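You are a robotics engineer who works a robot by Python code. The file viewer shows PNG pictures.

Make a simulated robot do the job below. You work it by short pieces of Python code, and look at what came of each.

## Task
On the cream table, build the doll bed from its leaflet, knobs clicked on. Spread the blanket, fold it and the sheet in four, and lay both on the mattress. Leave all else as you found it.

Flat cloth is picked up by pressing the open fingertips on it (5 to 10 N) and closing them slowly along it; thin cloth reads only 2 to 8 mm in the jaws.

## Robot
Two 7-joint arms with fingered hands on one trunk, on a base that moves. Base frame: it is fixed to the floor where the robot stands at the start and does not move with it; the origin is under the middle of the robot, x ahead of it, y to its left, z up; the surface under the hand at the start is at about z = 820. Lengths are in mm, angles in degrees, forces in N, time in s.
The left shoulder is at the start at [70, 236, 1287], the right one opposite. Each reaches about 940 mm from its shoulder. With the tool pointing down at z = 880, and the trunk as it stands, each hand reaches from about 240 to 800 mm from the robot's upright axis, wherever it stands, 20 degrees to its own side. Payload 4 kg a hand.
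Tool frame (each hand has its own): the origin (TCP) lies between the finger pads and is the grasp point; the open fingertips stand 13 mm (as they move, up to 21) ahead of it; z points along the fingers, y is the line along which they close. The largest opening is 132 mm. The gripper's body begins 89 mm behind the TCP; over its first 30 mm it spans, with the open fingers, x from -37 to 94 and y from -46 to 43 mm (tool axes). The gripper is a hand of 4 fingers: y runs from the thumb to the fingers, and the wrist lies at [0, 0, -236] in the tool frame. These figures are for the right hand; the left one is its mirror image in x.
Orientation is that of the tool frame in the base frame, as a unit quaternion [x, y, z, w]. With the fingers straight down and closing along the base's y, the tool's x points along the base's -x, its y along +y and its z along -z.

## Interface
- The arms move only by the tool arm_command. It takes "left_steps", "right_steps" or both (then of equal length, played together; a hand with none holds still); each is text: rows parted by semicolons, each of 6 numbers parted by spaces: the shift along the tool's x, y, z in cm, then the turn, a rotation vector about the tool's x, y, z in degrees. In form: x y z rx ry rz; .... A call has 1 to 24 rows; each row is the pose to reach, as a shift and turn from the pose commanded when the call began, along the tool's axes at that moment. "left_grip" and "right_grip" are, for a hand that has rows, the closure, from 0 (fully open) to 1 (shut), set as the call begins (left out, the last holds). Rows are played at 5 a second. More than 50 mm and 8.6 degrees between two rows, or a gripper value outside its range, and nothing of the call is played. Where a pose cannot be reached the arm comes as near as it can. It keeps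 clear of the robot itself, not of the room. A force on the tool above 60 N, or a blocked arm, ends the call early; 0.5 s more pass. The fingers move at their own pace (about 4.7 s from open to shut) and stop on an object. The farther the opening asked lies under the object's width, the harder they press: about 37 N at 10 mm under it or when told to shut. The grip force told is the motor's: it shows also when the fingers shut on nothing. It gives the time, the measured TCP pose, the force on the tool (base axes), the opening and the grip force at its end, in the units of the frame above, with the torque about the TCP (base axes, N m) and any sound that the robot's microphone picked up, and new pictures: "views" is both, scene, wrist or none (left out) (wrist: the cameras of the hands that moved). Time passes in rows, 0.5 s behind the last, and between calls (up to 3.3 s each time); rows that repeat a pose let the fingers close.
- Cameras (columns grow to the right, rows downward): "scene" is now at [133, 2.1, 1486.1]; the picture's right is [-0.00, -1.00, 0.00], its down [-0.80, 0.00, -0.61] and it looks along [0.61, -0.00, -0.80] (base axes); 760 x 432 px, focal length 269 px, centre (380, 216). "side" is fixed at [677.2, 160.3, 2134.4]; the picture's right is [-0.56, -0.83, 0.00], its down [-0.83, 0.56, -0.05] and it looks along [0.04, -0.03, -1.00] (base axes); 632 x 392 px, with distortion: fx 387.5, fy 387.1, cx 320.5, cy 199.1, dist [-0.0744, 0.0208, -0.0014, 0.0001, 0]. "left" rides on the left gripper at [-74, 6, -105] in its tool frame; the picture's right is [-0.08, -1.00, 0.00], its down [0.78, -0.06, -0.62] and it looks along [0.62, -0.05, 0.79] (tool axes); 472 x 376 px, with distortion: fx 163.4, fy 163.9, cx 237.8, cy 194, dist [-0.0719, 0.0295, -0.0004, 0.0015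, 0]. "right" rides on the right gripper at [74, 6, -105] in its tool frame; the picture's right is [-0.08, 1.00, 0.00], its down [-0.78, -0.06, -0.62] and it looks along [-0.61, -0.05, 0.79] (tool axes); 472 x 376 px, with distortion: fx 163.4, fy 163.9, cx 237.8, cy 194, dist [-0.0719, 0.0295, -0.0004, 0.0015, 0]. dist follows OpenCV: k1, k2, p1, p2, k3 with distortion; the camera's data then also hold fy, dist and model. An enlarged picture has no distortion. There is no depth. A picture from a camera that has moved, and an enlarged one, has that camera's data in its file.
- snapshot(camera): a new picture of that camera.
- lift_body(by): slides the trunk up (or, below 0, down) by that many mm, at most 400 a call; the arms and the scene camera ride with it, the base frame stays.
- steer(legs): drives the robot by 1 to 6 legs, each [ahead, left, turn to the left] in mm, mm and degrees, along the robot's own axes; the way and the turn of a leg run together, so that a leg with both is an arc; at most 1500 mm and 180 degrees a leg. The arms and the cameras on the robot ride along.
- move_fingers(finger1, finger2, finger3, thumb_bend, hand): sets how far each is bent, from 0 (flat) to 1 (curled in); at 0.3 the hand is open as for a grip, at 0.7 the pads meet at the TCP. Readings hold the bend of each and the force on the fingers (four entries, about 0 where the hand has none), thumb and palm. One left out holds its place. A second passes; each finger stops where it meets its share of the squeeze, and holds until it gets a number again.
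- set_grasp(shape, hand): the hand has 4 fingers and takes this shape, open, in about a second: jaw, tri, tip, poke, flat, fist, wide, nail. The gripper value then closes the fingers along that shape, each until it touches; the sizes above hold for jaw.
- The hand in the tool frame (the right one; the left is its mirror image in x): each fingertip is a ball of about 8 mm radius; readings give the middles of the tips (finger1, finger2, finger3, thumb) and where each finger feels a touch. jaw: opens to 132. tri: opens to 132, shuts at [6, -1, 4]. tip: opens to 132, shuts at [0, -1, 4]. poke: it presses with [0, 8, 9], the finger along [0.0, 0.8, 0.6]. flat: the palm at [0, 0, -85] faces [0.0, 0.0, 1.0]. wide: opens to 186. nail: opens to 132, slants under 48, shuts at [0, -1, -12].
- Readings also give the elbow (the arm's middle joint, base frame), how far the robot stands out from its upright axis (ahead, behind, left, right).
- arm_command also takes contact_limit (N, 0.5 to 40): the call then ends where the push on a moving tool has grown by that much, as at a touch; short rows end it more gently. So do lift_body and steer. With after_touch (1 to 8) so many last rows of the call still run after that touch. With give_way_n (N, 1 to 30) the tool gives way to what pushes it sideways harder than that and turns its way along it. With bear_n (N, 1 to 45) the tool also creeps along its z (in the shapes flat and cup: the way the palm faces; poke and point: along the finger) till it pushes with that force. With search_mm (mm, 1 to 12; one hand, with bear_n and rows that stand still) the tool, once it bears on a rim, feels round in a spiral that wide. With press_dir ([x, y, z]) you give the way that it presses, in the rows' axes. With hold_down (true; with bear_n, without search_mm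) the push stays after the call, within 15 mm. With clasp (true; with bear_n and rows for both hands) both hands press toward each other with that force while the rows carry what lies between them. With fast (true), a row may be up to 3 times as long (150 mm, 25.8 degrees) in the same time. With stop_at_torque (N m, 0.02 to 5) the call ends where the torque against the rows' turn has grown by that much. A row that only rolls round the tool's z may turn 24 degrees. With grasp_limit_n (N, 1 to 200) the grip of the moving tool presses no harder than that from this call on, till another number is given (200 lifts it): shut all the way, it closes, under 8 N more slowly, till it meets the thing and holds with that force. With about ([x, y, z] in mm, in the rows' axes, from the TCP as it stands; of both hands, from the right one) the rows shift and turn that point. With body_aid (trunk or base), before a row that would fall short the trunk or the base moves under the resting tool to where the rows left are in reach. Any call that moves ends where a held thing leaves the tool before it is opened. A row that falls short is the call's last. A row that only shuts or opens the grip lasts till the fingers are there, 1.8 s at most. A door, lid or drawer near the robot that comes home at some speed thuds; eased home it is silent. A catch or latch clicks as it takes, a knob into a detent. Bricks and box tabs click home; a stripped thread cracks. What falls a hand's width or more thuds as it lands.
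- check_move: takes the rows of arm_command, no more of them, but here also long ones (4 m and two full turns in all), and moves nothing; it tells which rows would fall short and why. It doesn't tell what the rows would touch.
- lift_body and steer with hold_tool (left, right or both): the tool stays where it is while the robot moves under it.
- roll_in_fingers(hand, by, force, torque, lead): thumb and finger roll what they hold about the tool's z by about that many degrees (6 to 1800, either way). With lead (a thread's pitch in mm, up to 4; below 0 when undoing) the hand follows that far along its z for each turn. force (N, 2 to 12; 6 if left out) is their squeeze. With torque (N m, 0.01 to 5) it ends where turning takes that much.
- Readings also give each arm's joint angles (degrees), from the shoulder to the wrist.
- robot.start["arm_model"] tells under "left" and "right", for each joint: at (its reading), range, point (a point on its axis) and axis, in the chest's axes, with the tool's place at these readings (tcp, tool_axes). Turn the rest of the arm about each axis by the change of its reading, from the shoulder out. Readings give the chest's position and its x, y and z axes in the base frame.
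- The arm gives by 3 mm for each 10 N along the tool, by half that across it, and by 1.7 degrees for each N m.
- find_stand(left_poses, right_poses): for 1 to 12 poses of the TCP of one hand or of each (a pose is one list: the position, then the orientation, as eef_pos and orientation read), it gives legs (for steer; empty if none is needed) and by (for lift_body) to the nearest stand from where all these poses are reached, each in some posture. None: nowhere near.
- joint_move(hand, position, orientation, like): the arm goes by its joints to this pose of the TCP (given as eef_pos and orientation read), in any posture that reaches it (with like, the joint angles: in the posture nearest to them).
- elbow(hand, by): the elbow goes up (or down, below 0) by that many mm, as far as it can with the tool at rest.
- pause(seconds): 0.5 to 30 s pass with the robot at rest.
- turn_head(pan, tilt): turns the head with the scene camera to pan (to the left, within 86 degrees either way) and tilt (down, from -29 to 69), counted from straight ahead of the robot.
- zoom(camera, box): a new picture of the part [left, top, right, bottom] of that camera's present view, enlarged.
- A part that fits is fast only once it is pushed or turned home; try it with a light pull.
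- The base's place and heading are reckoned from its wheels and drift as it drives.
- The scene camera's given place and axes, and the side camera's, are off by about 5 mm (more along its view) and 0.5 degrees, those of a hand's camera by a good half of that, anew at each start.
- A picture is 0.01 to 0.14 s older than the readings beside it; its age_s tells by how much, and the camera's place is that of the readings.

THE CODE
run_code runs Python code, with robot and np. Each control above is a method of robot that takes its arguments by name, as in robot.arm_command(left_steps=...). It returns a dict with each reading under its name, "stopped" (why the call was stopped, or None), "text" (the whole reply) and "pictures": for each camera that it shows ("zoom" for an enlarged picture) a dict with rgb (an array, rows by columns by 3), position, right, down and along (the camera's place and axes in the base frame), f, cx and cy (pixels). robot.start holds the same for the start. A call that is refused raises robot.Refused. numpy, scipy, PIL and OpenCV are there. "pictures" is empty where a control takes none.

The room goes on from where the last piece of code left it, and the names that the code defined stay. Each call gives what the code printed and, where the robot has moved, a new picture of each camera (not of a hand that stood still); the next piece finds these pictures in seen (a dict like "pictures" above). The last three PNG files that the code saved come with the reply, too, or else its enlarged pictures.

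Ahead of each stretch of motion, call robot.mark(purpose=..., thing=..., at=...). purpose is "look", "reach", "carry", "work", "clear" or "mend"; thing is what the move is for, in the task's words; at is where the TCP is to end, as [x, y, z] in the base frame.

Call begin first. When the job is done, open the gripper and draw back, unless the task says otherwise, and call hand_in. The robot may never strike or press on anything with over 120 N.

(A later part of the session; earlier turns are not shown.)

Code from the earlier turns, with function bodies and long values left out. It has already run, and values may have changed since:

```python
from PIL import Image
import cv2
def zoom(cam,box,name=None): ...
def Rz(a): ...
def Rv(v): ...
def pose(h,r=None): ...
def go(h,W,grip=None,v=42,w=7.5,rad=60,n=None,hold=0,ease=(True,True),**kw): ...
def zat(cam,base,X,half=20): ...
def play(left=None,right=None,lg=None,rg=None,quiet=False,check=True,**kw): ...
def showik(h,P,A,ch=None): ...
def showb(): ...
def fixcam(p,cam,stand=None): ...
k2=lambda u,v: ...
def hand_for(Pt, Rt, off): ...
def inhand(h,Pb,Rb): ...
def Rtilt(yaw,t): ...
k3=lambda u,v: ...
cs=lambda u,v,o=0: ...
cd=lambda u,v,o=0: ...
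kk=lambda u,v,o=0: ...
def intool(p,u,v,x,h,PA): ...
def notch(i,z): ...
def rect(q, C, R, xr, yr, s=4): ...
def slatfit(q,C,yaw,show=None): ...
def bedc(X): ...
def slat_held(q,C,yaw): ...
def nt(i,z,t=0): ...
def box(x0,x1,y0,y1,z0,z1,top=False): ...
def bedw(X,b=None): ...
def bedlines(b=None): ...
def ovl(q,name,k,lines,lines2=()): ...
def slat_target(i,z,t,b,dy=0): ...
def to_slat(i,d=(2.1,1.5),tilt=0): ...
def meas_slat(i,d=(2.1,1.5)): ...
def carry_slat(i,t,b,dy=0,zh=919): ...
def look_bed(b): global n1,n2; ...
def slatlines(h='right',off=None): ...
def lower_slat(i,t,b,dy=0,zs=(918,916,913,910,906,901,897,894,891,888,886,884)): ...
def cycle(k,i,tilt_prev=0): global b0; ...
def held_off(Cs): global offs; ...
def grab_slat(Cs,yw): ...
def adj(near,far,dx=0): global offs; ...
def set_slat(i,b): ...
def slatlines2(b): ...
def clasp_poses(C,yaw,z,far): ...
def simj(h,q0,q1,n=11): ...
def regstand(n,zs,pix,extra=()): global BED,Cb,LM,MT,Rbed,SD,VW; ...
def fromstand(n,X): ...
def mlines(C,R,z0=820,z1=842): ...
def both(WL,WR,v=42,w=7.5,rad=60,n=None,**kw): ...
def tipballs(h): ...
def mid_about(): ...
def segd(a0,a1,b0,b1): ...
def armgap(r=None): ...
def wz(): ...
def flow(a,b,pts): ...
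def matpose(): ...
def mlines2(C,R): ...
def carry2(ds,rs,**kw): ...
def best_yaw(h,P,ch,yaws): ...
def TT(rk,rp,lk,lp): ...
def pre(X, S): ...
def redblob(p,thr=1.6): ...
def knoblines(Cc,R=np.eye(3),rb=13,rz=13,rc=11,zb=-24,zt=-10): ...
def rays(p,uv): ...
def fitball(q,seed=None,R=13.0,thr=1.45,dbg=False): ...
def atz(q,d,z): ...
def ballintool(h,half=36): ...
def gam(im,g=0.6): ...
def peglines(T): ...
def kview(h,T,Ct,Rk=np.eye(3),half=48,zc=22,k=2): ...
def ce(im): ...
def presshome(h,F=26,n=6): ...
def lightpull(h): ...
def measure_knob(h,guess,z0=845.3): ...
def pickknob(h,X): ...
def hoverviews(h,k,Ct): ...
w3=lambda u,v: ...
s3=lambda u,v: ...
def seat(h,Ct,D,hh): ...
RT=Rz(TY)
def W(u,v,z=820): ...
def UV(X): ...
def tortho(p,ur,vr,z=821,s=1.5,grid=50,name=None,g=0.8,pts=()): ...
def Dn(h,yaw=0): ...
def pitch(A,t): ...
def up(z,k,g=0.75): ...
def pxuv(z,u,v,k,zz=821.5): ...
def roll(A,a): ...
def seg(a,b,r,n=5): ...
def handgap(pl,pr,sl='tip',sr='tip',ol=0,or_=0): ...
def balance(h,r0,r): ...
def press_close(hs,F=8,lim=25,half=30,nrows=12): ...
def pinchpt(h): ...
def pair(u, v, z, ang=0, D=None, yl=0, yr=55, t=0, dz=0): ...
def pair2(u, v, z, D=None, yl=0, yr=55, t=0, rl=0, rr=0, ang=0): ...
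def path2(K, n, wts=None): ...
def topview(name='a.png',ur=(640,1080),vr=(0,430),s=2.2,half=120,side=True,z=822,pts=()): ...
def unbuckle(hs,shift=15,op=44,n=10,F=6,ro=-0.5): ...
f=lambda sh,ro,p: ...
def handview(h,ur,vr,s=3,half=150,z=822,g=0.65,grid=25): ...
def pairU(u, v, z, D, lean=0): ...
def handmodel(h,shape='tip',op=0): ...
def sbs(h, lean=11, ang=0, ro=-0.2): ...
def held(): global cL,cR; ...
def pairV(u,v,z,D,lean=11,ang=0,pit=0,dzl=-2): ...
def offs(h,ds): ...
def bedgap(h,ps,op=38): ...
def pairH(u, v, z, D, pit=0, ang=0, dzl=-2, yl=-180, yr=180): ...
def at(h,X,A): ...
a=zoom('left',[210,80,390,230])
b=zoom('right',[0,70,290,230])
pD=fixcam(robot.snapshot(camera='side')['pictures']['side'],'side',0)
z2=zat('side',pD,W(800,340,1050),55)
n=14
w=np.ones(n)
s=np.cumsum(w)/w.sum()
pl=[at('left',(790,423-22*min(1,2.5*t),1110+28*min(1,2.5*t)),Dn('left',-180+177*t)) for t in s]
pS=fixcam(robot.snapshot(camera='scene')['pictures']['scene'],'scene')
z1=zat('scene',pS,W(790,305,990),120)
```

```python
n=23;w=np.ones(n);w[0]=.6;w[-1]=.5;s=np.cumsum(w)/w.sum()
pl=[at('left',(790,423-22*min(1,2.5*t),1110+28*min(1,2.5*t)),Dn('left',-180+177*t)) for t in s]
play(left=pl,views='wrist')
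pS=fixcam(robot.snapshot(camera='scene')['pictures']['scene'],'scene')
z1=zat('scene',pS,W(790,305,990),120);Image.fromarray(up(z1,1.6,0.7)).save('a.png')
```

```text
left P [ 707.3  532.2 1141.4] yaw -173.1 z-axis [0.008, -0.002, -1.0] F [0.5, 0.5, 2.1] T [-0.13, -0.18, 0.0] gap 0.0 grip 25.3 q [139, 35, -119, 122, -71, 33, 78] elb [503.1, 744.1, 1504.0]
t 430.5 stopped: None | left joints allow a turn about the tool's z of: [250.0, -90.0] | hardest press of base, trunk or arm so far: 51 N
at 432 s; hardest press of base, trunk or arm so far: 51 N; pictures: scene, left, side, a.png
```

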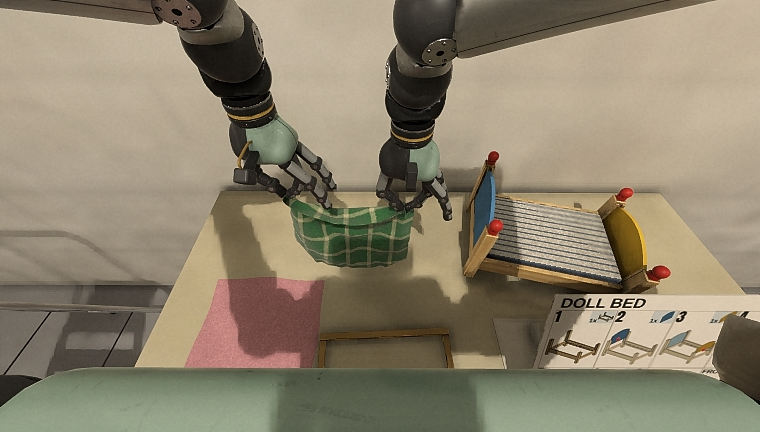

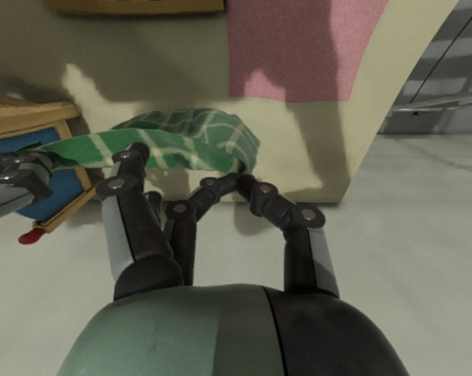

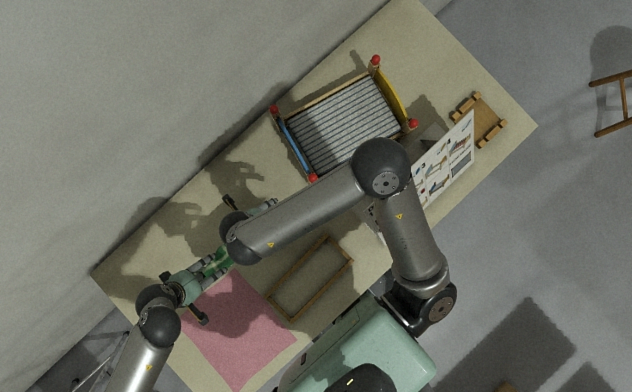

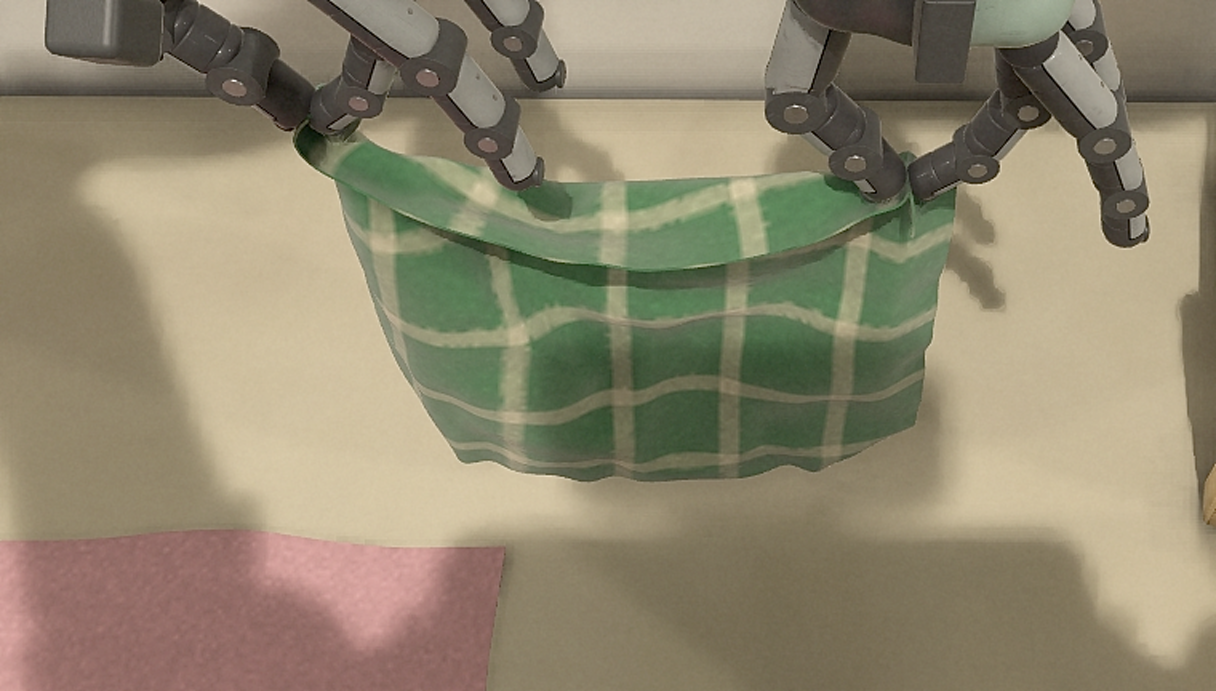

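```python
go('left',[at('left',(790,434,1113),Dn('left',35))],n=7,views='wrist')
pS=fixcam(robot.snapshot(camera='scene')['pictures']['scene'],'scene')
z1=zat('scene',pS,W(790,305,990),120);Image.fromarray(up(z1,1.6,0.7)).save('a.png')
a=zoom('left',[20,70,320,230]);b=zoom('right',[0,70,290,230])
Image.fromarray(np.hstack([cv2.resize(gam(a['rgb'],0.55),(944,752)),cv2.resize(gam(b['rgb'],0.55),(944,752))])).save('b.png')
z1=zat('scene',pS,W(790,400,1085),42);Image.fromarray(up(z1,2,0.6)).save('c.png')
print(held())
```

```text
left P [ 702.3  564.5 1116.2] yaw -134.4 z-axis [-0.001, 0.002, -1.0] F [0.5, -2.9, 0.6] T [-0.07, 0.04, 0.01] gap 0.0 grip 24.8 q [136, 40, -121, 123, -72, 29, 113] elb [498.0, 769.0, 1482.0]
t 435.4 stopped: None | left joints allow a turn about the tool's z of: [290.0, -60.0] | hardest press of base, trunk or arm so far: 51 N
(array([ 791. ,  430.8, 1112.6]), array([ 790. ,  188.6, 1110. ]))
at 436 s; hardest press of base, trunk or arm so far: 51 N; pictures: scene, left, side, a.png, b.png, c.png
```

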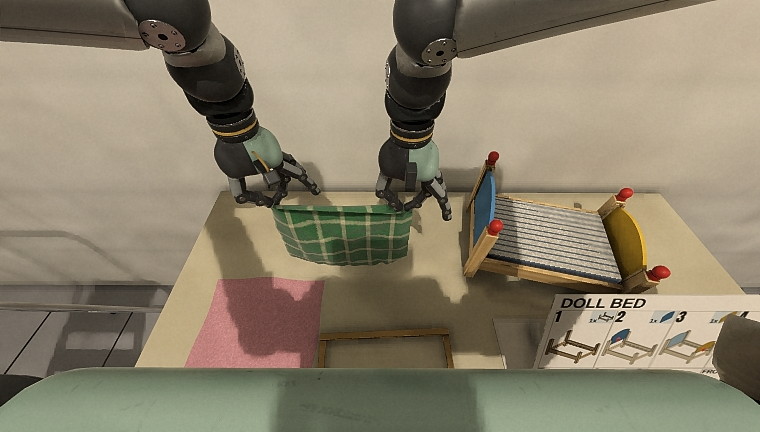

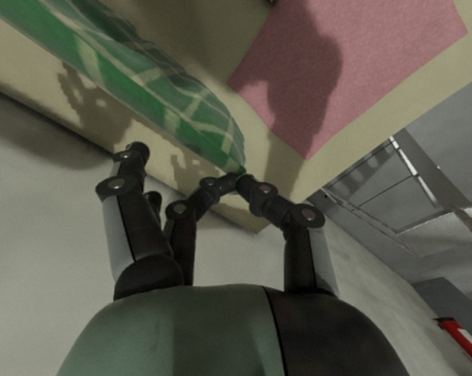

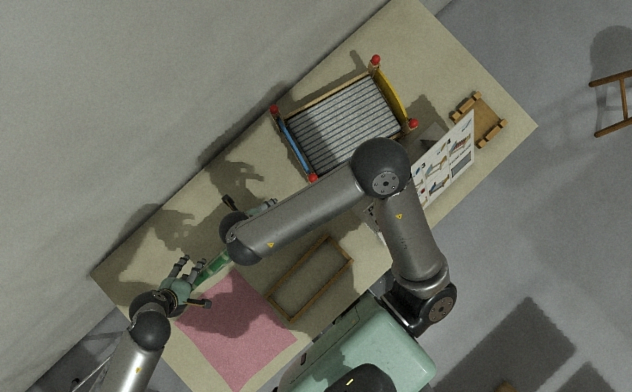

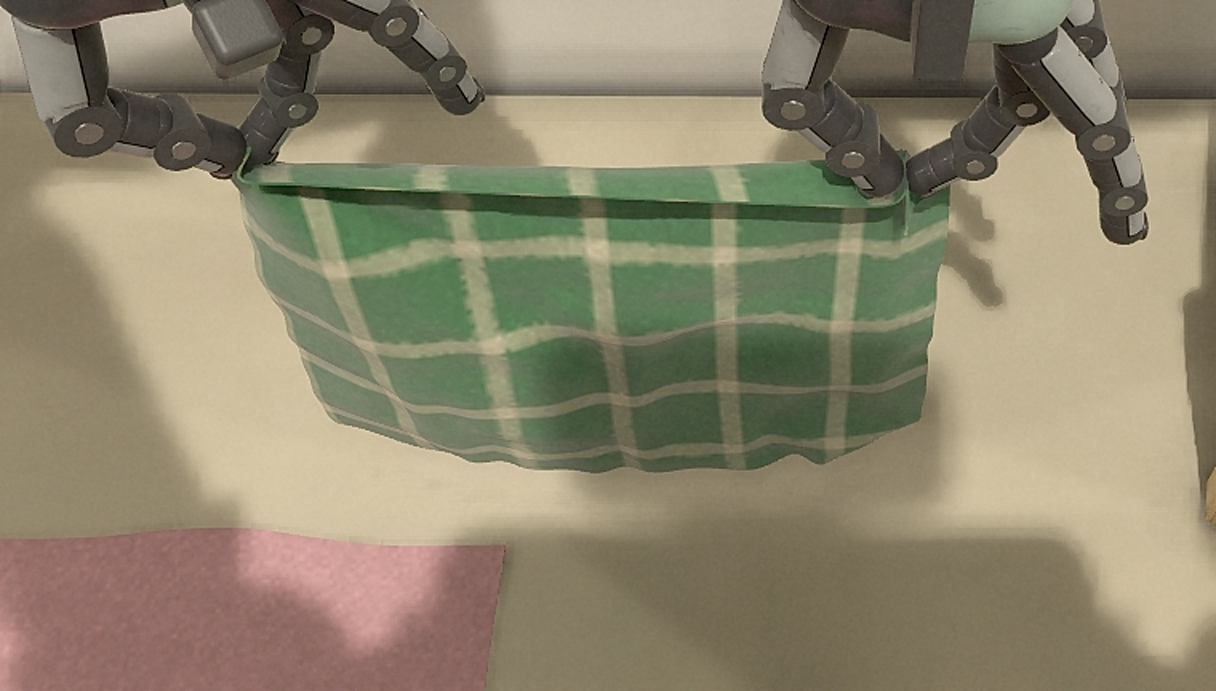

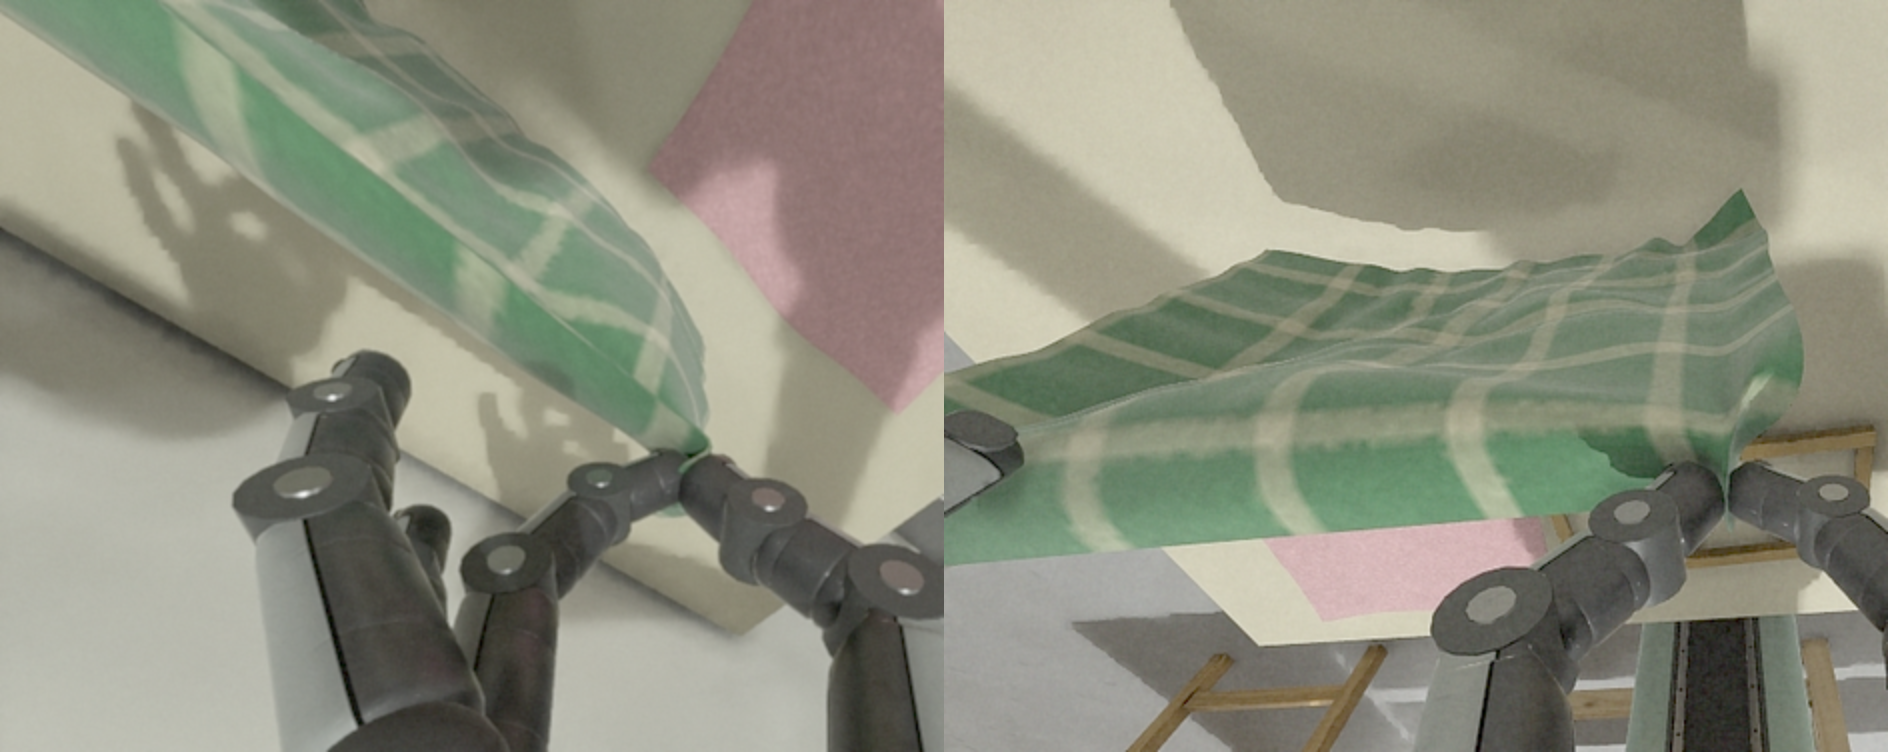

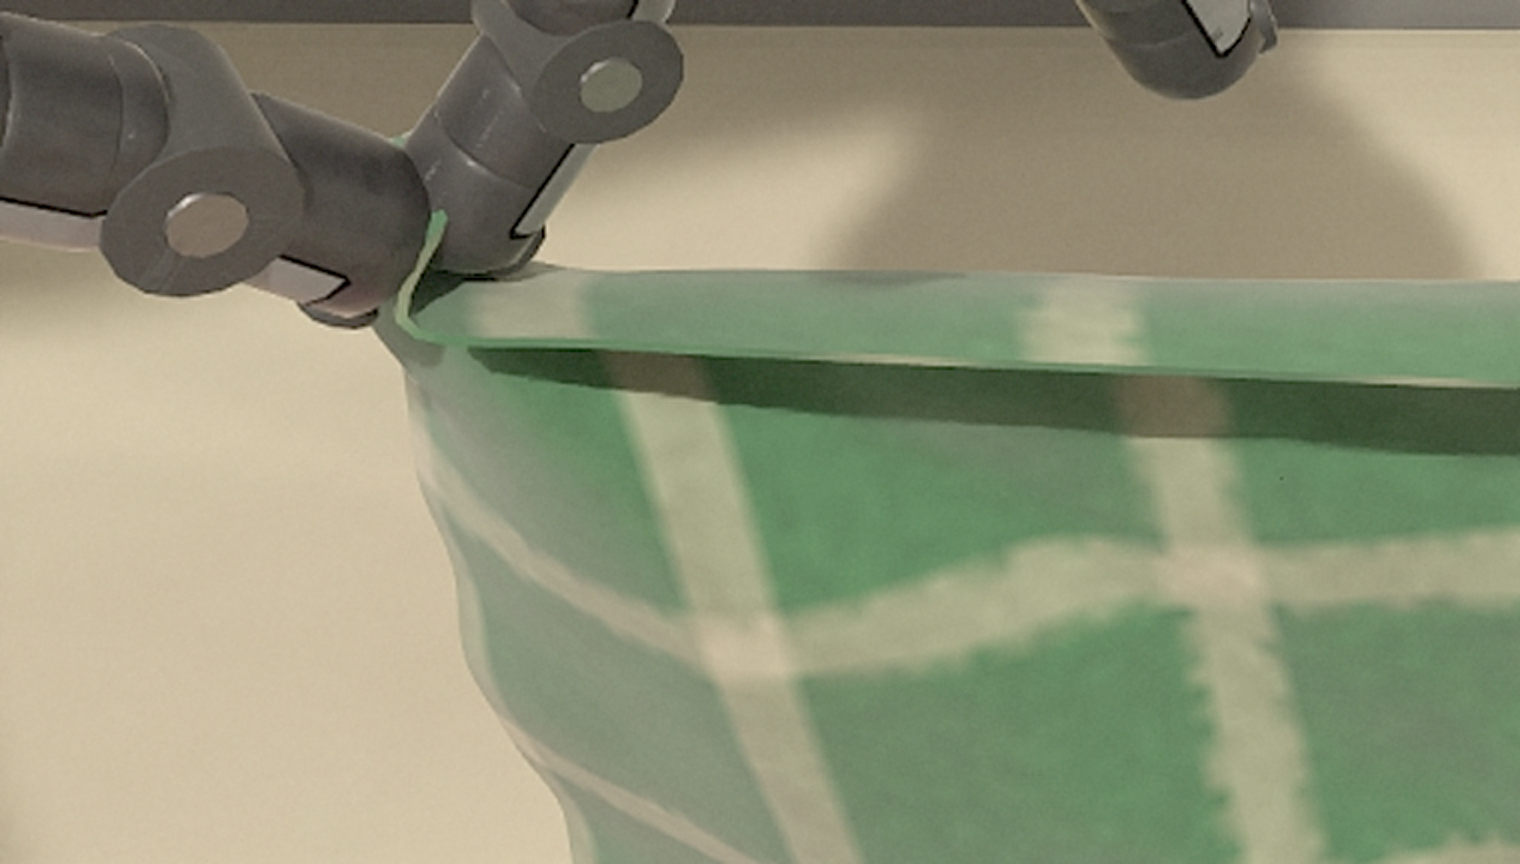

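```python
def pH(u,z,pit=0,v=309,D=240,dl=0): 
    o=pairH(u,v,z,D,pit,yl=35,dzl=-1)
    return [(o[0][0]+RT@np.array([dl,0,0.]),o[0][1]),o[1]]
K=[pH(775,1099),pH(778,1086),pH(800,1072),pH(830,1048,3),pH(885,1000,7),pH(940,955,10)]
pl,pr=path2(K,15)
print(min(bedgap('right',pr)))
robot.mark(purpose='work',thing='blanket',at=np.round(pr[-1][0]).tolist())
play(pl,pr,views='wrist');print(held())
topview('a.png',(740,1040),(110,510),s=2.3)
```

```text
79
left P [848.  589.6 957. ] yaw -134.6 z-axis [0.167, 0.035, -0.985] F [-0.4, -1.9, 0.8] T [-0.16, -0.09, -0.02] gap 0.0 grip 24.9 q [111, 32, -126, 99, -59, 5, 100] elb [590.9, 740.9, 1385.1]
right P [891.5 350.5 958.2] yaw -169.6 z-axis [0.169, 0.033, -0.985] F [0.4, 1.6, -0.3] T [0.22, 0.15, 0.01] gap 0.0 grip 25.4 q [112, 8, -128, 91, -54, 12, -97] elb [742.1, 103.1, 1404.0]
t 439.8 stopped: None | left joints allow a turn about the tool's z of: [280.0, -80.0] | right joints allow a turn about the tool's z of: [280.0, -80.0] | hardest press of base, trunk or arm so far: 51 N
(array([939.4, 429.7, 953.5]), array([939.8, 188.1, 954.4]))
at 440 s; hardest press of base, trunk or arm so far: 51 N; pictures: scene, right, left, side, a.png
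```

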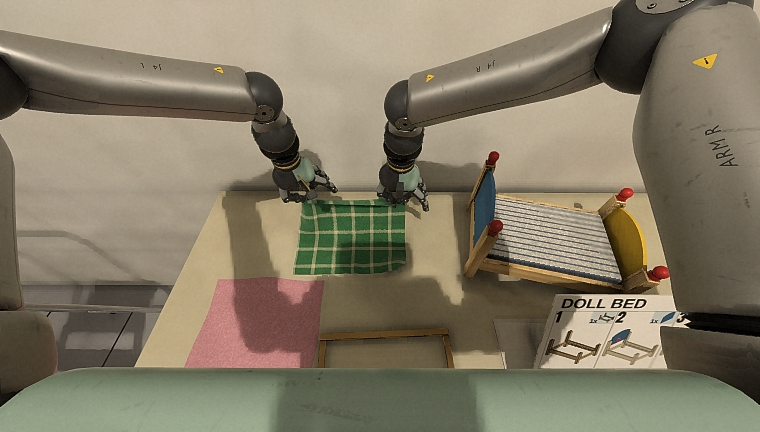

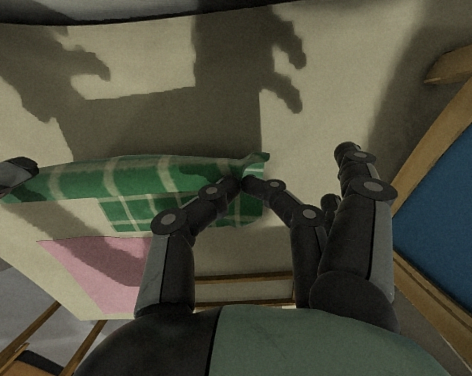

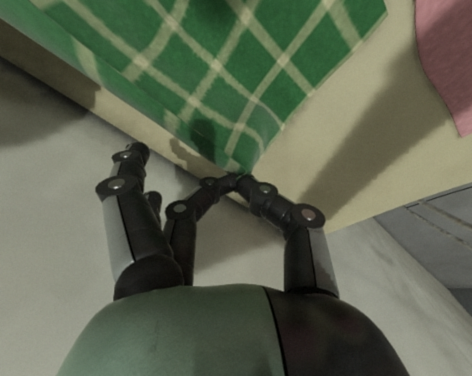

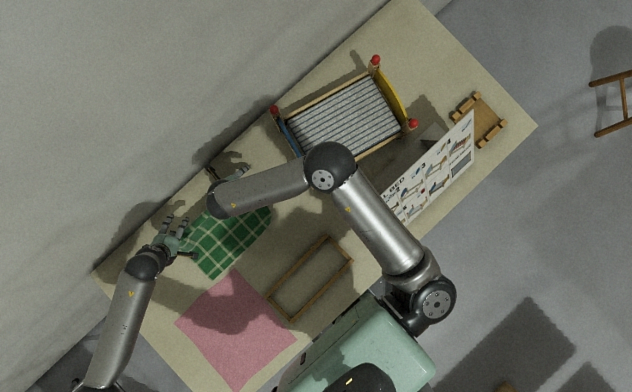

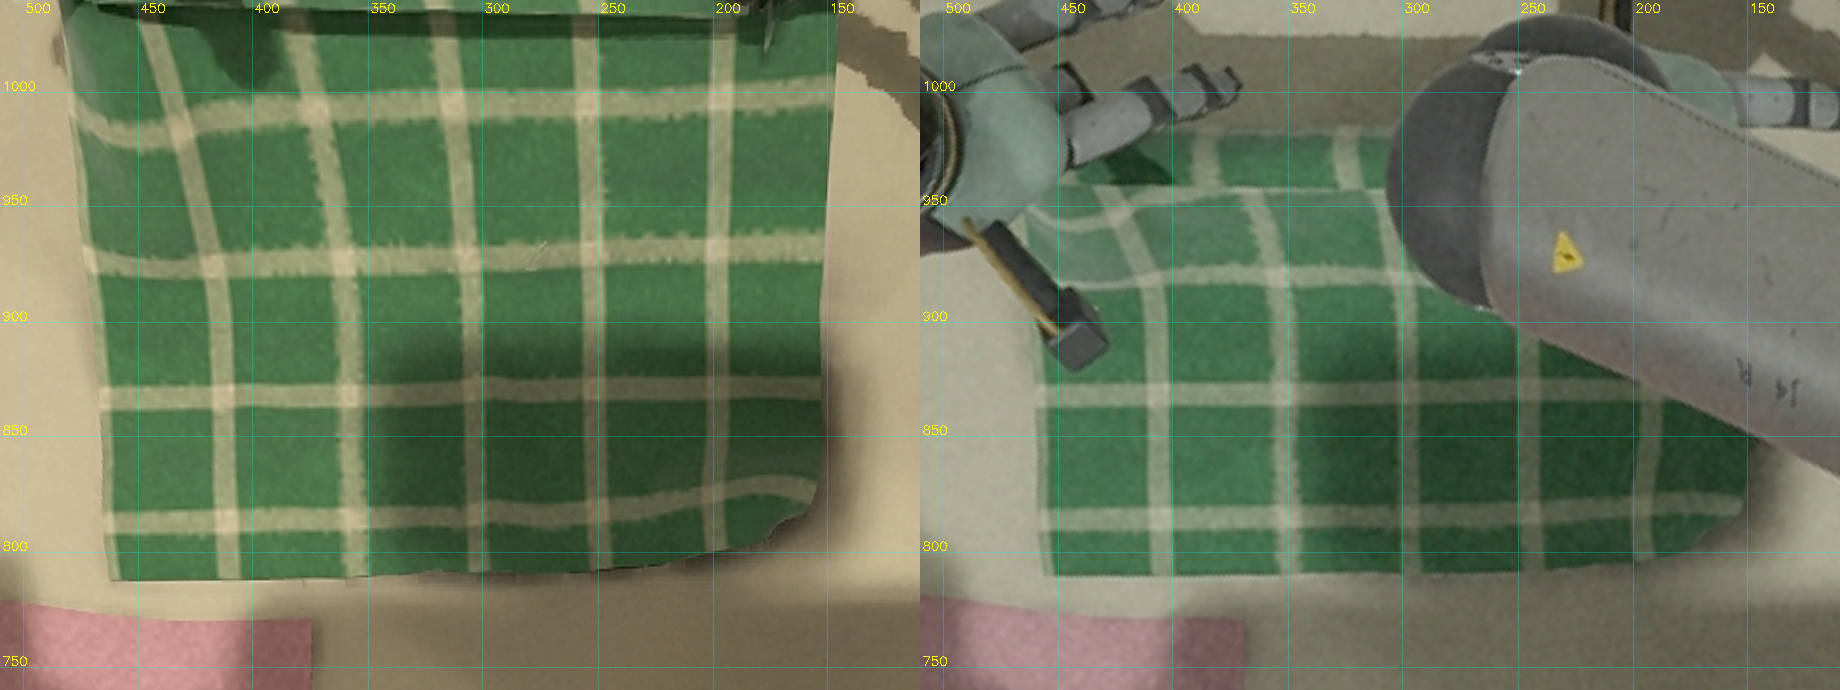

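```python
pS=fixcam(robot.snapshot(camera='scene')['pictures']['scene'],'scene')
z1=zat('scene',pS,W(810,185,826),26);Image.fromarray(up(z1,1.6,0.5)).save('a.png')
b=zoom('right',[215,195,295,245]);Image.fromarray(up(b,2,0.5)).save('b.png')
```

```text
at 440 s; hardest press of base, trunk or arm so far: 51 N; pictures: a.png, b.png
```

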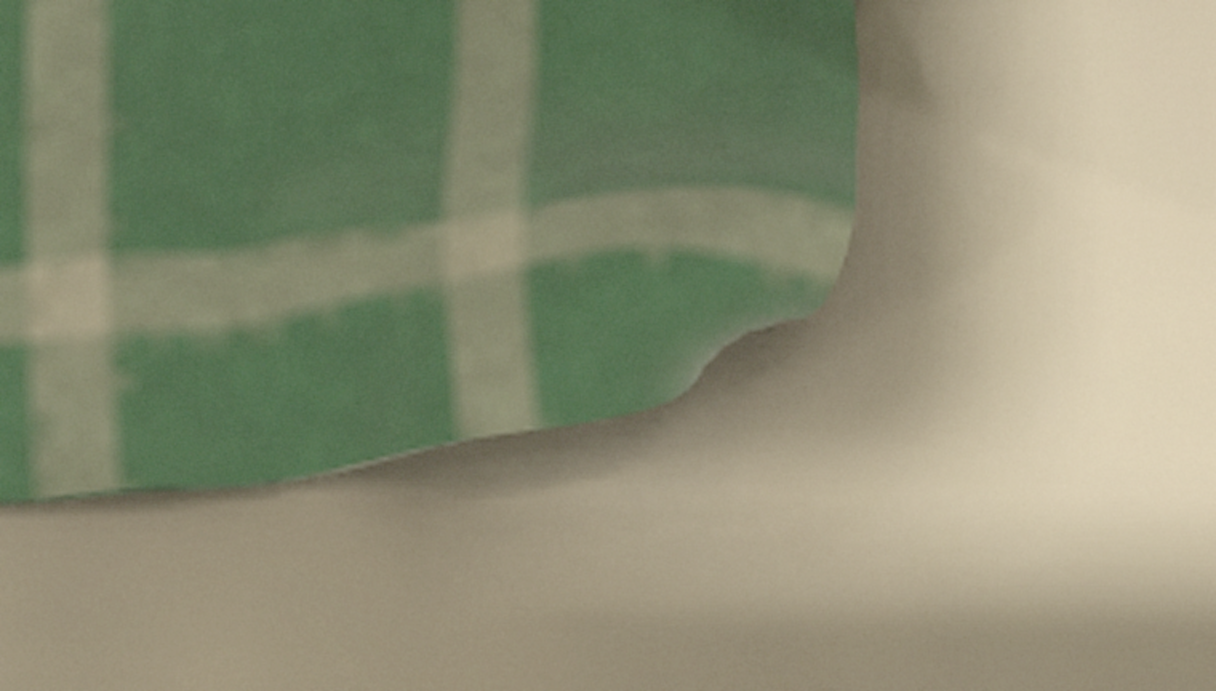

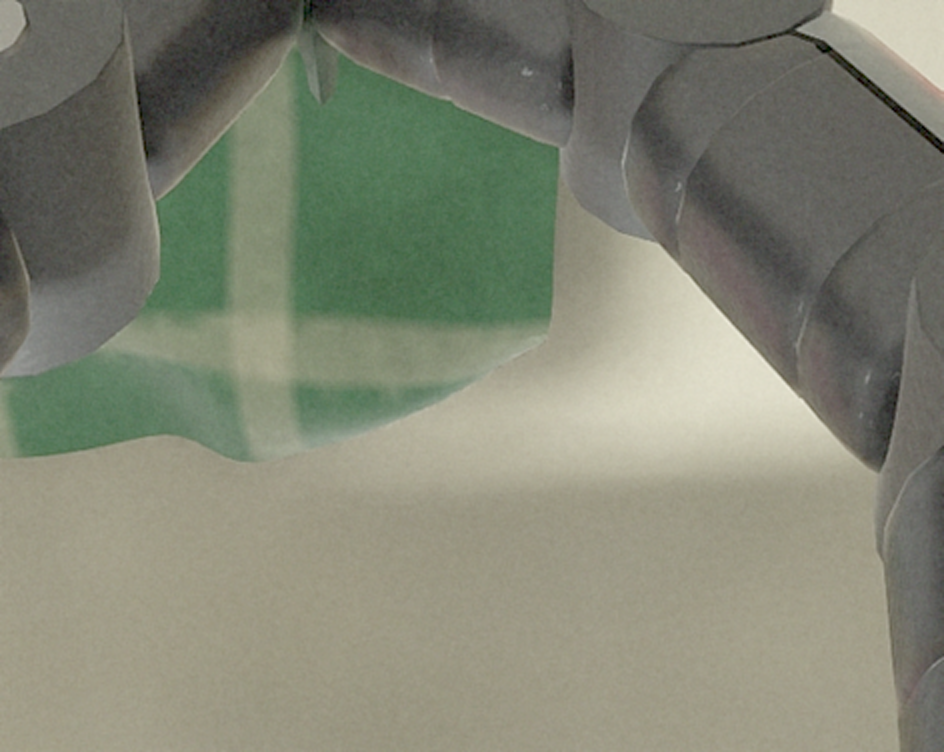

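```python
K=[pH(962,962,13,v=315),pH(988,975,16,v=323)]
pl,pr=path2(K,5)
for h,ps in (('left',pl),('right',pr)):
    hm,rr=handmodel(h,'tip',0);X=np.array([UV(p) for p in hm@ps[-1][1].T+ps[-1][0]]);print(h,(X[:,0]+rr).max())
play(pl,pr,views='wrist');print(held())
topview('a.png',(740,1040),(110,510),s=2.3)
```

```text
left 1069.2674388342234
right 1055.1999698709574
left P [893.3 610.9 978.2] yaw -133.9 z-axis [0.273, 0.045, -0.961] F [-0.6, -0.6, 0.6] T [-0.2, -0.08, -0.06] gap 0.0 grip 25.5 q [112, 32, -126, 95, -57, 2, 96] elb [587.0, 745.1, 1388.0]
right P [936.2 373.5 978.6] yaw -169.9 z-axis [0.269, 0.044, -0.962] F [0.6, 0.4, -0.3] T [0.23, 0.15, 0.04] gap 0.0 grip 25.2 q [112, 5, -126, 84, -55, 9, -100] elb [741.0, 121.0, 1401.0]
t 441.4 stopped: None | left joints allow a turn about the tool's z of: [270.0, -80.0] | right joints allow a turn about the tool's z of: [290.0, -80.0] | hardest press of base, trunk or arm so far: 51 N
(array([988.1, 442.6, 974.7]), array([988.3, 202.8, 974.9]))
at 441 s; hardest press of base, trunk or arm so far: 51 N; pictures: scene, right, left, side, a.png
```

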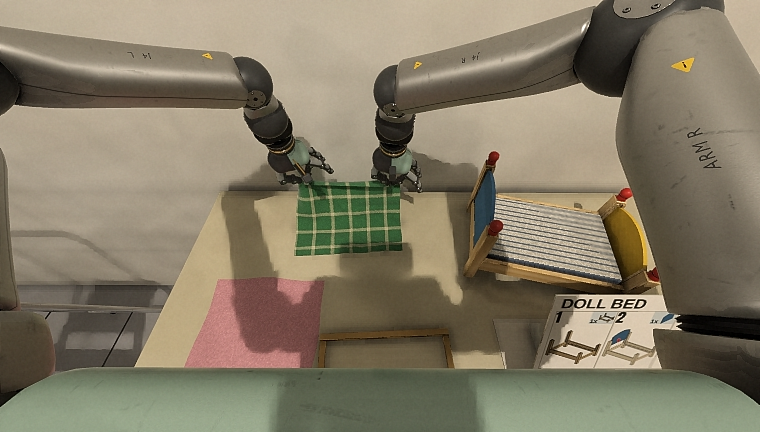

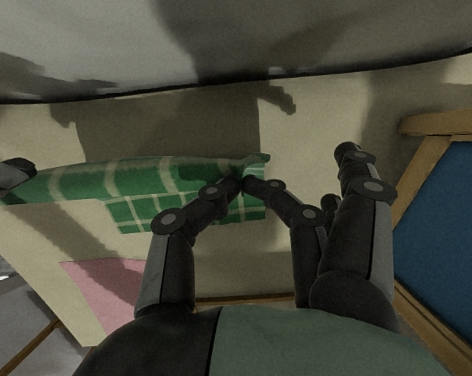

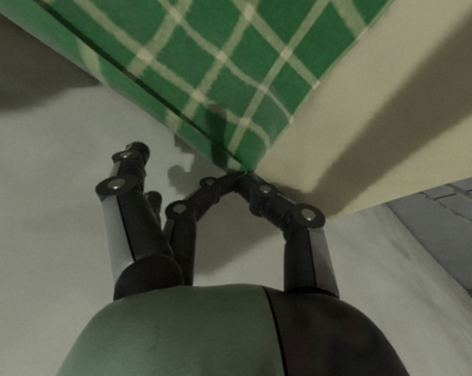

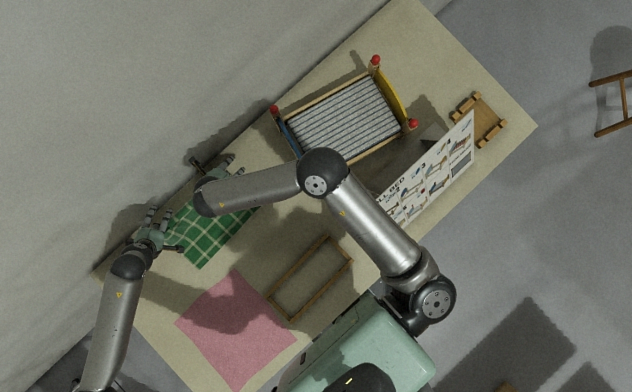

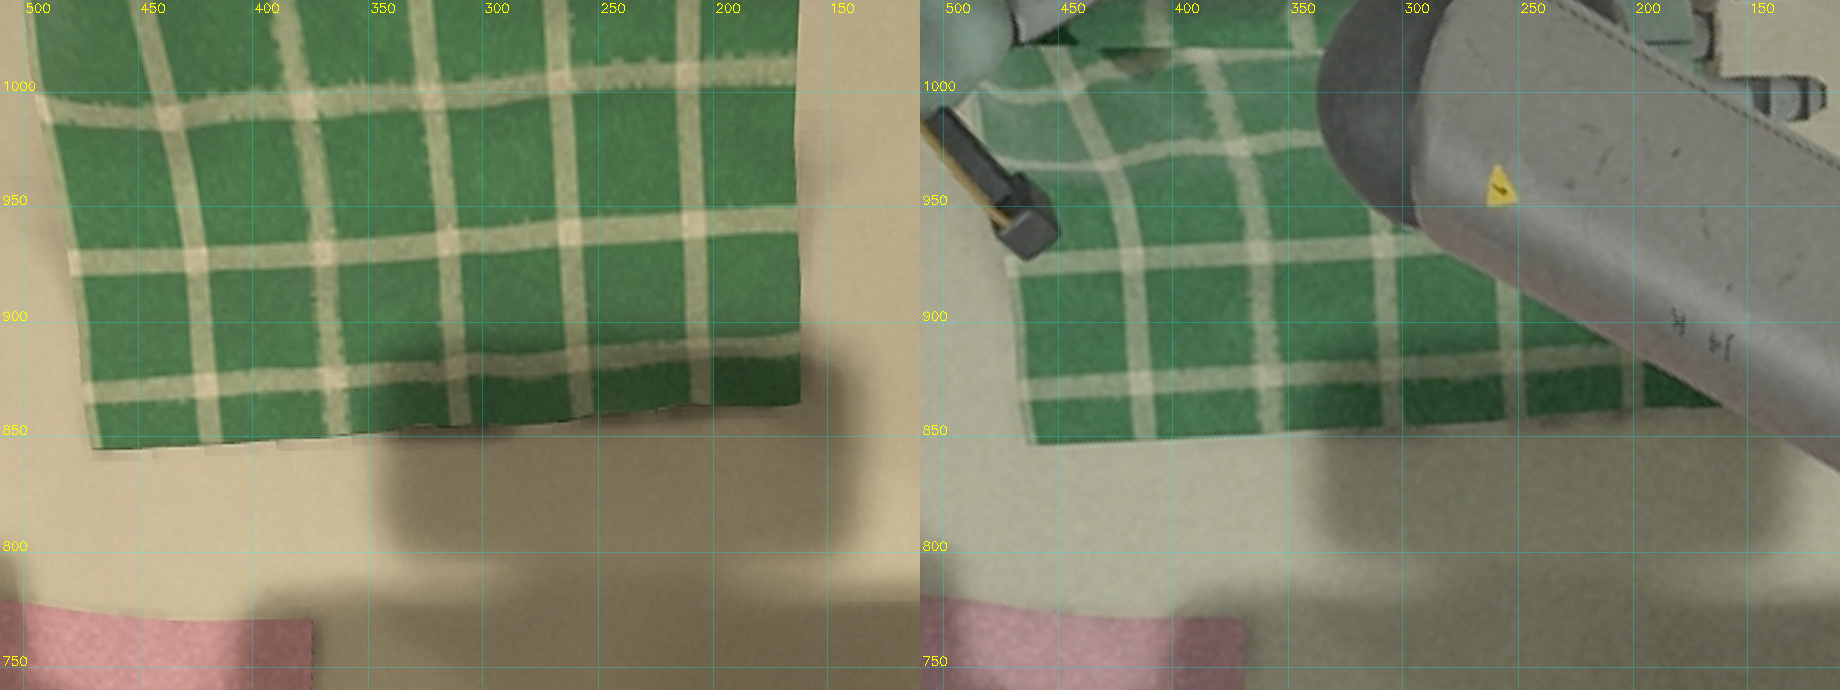

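```python
def obo(h,far,lean=7,ang=0):
    # one behind the other, cameras outward
    y=(-180 if h=='left' else 180) if far else 0
    return Rv(RT@Rz(ang)@np.array([0,lean if far else -lean,0.]))@Dn(h,y+ang)
for lean in (0,5,7):
    for D in (120,128,136):
        print(lean,D,handgap((W(985,316,836),obo('left',1,lean)),(W(985-D,316,836),obo('right',0,lean)),ol=44,or_=44),handgap((W(985,316,836),obo('left',1,0)),(W(985-D,316,836),obo('right',0,2*lean)),ol=44,or_=44),end=' | ')
    print()
for X in ((985,316,836),(960,316,990),(960,450,840),(960,200,840)):
    showik('left',W(*X),obo('left',1,6))
for X in ((857,316,836),(832,316,990),(832,450,840),(832,200,840)):
    showik('right',W(*X),obo('right',0,6))
```

```text
0 120 -20 -20 | 0 128 -12 -12 | 0 136 -4 -4 | 
5 120 2 3 | 5 128 10 11 | 5 136 18 19 | 
7 120 11 13 | 7 128 19 21 | 7 136 27 29 | 
left [913. 485. 836.]
    sw -180 -171 best mg 9 [46, -12, 9, 47, -61, -106, 154] elb [605, 511, 1075]
    sw 144 177 best mg 15 [47, -6, -5, 47, 2, -100, 96] elb [608, 540, 1078]
    sw 18 78 best mg 19 [88, 1, -128, 47, -63, 28, -129] elb [676, 572, 1261]
left [889. 481. 990.]
    sw 18 63 best mg 18 [110, 8, -128, 71, -66, 35, -118] elb [654, 615, 1391]
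left [865. 613. 840.]
    sw -180 -171 best mg 5 [37, -2, 12, 65, -30, -110, 111] elb [563, 566, 1032]
    sw 156 177 best mg 6 [37, 3, 5, 65, -4, -109, 89] elb [560, 590, 1034]
    sw 24 78 best mg 21 [92, 22, -126, 65, -63, 20, -134] elb [640, 691, 1284]
left [909. 367. 840.]
    sw 138 171 best mg 11 [52, -12, -21, 39, 58, -104, 53] elb [627, 497, 1108]
    sw 12 75 best mg 12 [84, -11, -119, 39, -71, 23, -127] elb [675, 500, 1242]
right [787. 463. 836.]
    sw -180 -177 best mg 3 [26, -20, -19, 74, -52, -105, -14] elb [555, 224, 1012]
    sw 144 177 best mg 11 [34, -11, -34, 74, 29, -104, -83] elb [605, 186, 1023]
    sw 24 90 best mg 16 [86, -7, -113, 74, -67, -4, 82] elb [736, 199, 1254]
right [763. 458. 990.]
    sw 15 69 best mg 17 [110, -6, -112, 92, -66, 14, 97] elb [725, 187, 1398]
right [739. 590. 840.]
    none
right [783. 344. 840.]
    sw -180 -165 best mg 5 [16, -10, -14, 97, -21, -110, -55] elb [524, 153, 970]
    sw 159 177 best mg 5 [17, -8, -16, 97, -13, -110, -60] elb [531, 143, 970]
    sw 18 87 best mg 24 [95, 7, -123, 97, -58, -5, 89] elb [761, 116, 1301]
at 441 s; hardest press of base, trunk or arm so far: 51 N; pictures: none, as the robot has not moved
```

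```python
def pH2(u,z,pit,v,ang=3.5,D=240,yl=35): return pairH(u,v,z,D,pit,ang=ang,yl=yl,dzl=-1)
K=[pH2(994,957,15,324,2.5),pH2(978,946,13,323),pH2(938,915,8,320),pH2(900,876,3,318),pH2(882,852,0,317)]
pl,pr=path2(K,14)
robot.mark(purpose='work',thing='blanket',at=np.round(pr[-1][0]).tolist())
play(pl,pr,views='wrist');print(held())
topview('a.png',(780,1040),(110,510),s=2.3)
```

```text
left P [783.2 585.4 853.9] yaw -131.3 z-axis [0.002, 0.001, -1.0] F [0.3, -1.7, 0.2] T [-0.08, -0.02, 0.01] gap 0.0 grip 25.1 q [98, 33, -125, 98, -59, 3, 102] elb [599.9, 749.1, 1315.0]
right P [840.9 350.4 855. ] yaw -166.4 z-axis [0.006, 0.003, -1.0] F [0.3, 1.2, 0.0] T [0.14, 0.15, -0.01] gap 0.0 grip 25.2 q [99, 6, -126, 85, -55, 11, -103] elb [757.9, 117.2, 1320.9]
t 444.7 stopped: None | left joints allow a turn about the tool's z of: [280.0, -80.0] | right joints allow a turn about the tool's z of: [290.0, -80.0] | hardest press of base, trunk or arm so far: 51 N
(array([874.3, 437.1, 850.3]), array([889.3, 197. , 851.2]))
at 445 s; hardest press of base, trunk or arm so far: 51 N; pictures: scene, right, left, side, a.png
```

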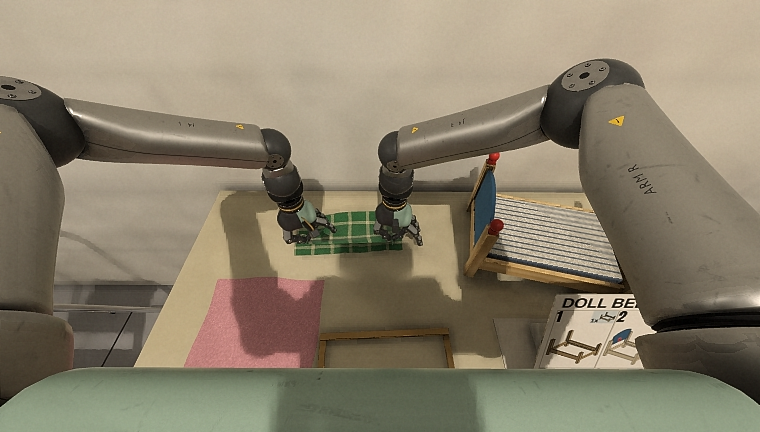

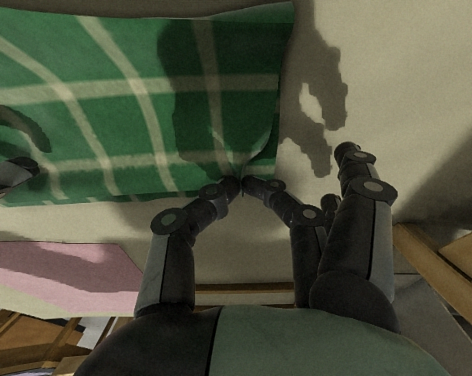

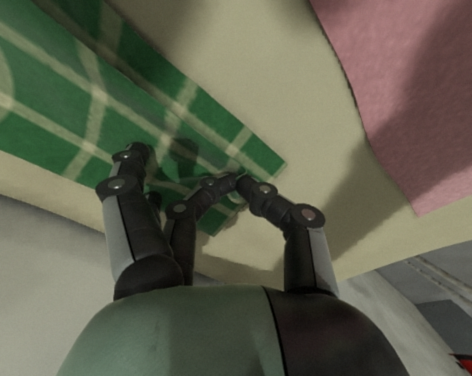

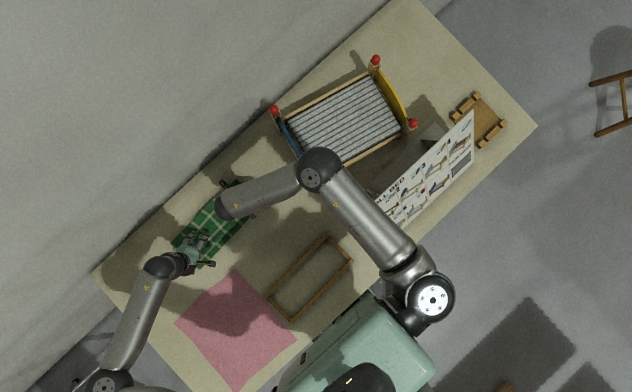

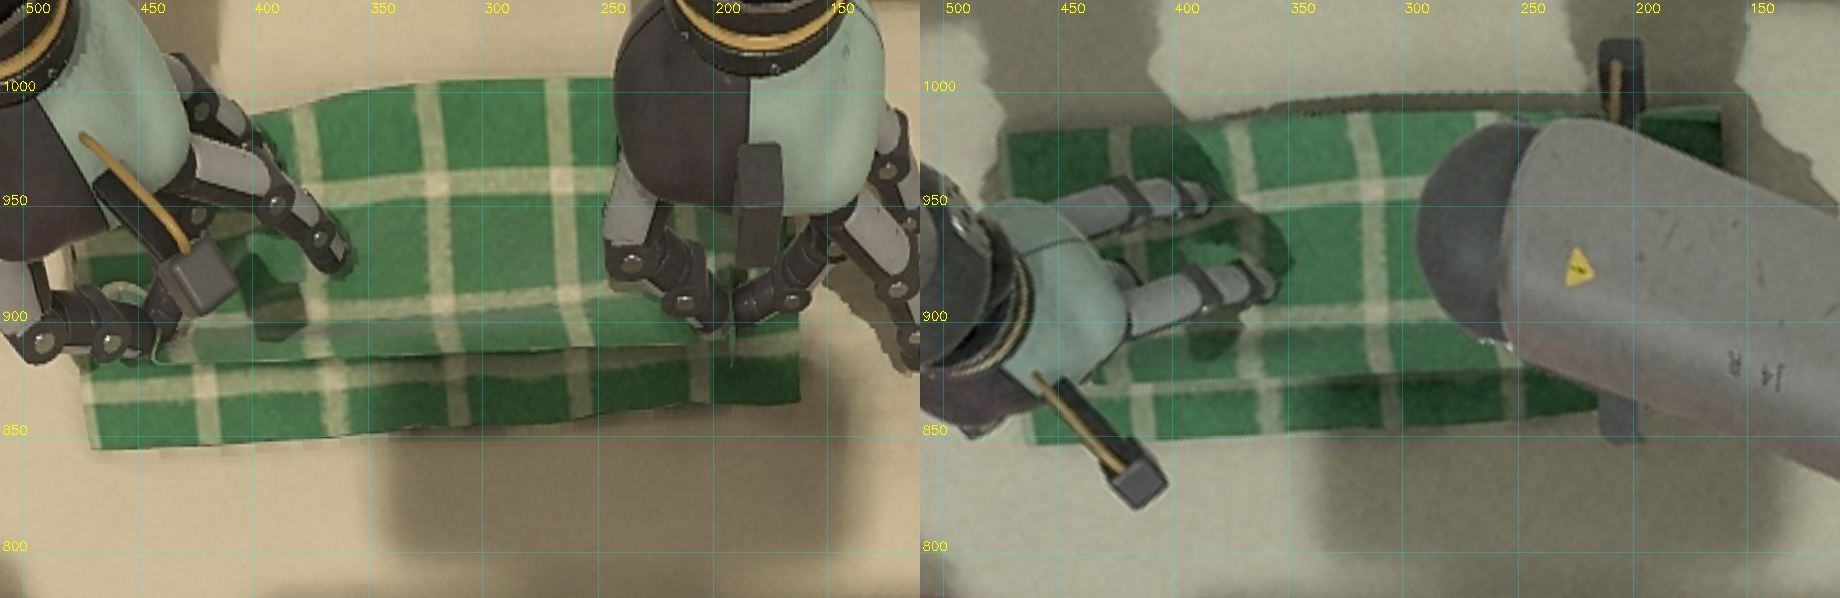

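```python
pS=fixcam(robot.snapshot(camera='scene')['pictures']['scene'],'scene')
z1=zat('scene',pS,W(880,440,835),22);z2=zat('scene',pS,W(890,190,835),22)
Image.fromarray(np.hstack([up(z1,1.25,0.55),up(z2,1.25,0.55)])).save('a.png')
a=zoom('left',[170,120,310,250]);b=zoom('right',[180,100,320,230])
Image.fromarray(np.hstack([cv2.resize(gam(a['rgb'],0.5),(944,752)),cv2.resize(gam(b['rgb'],0.5),(944,752))])).save('b.png')
```

```text
at 445 s; hardest press of base, trunk or arm so far: 51 N; pictures: a.png, b.png
```

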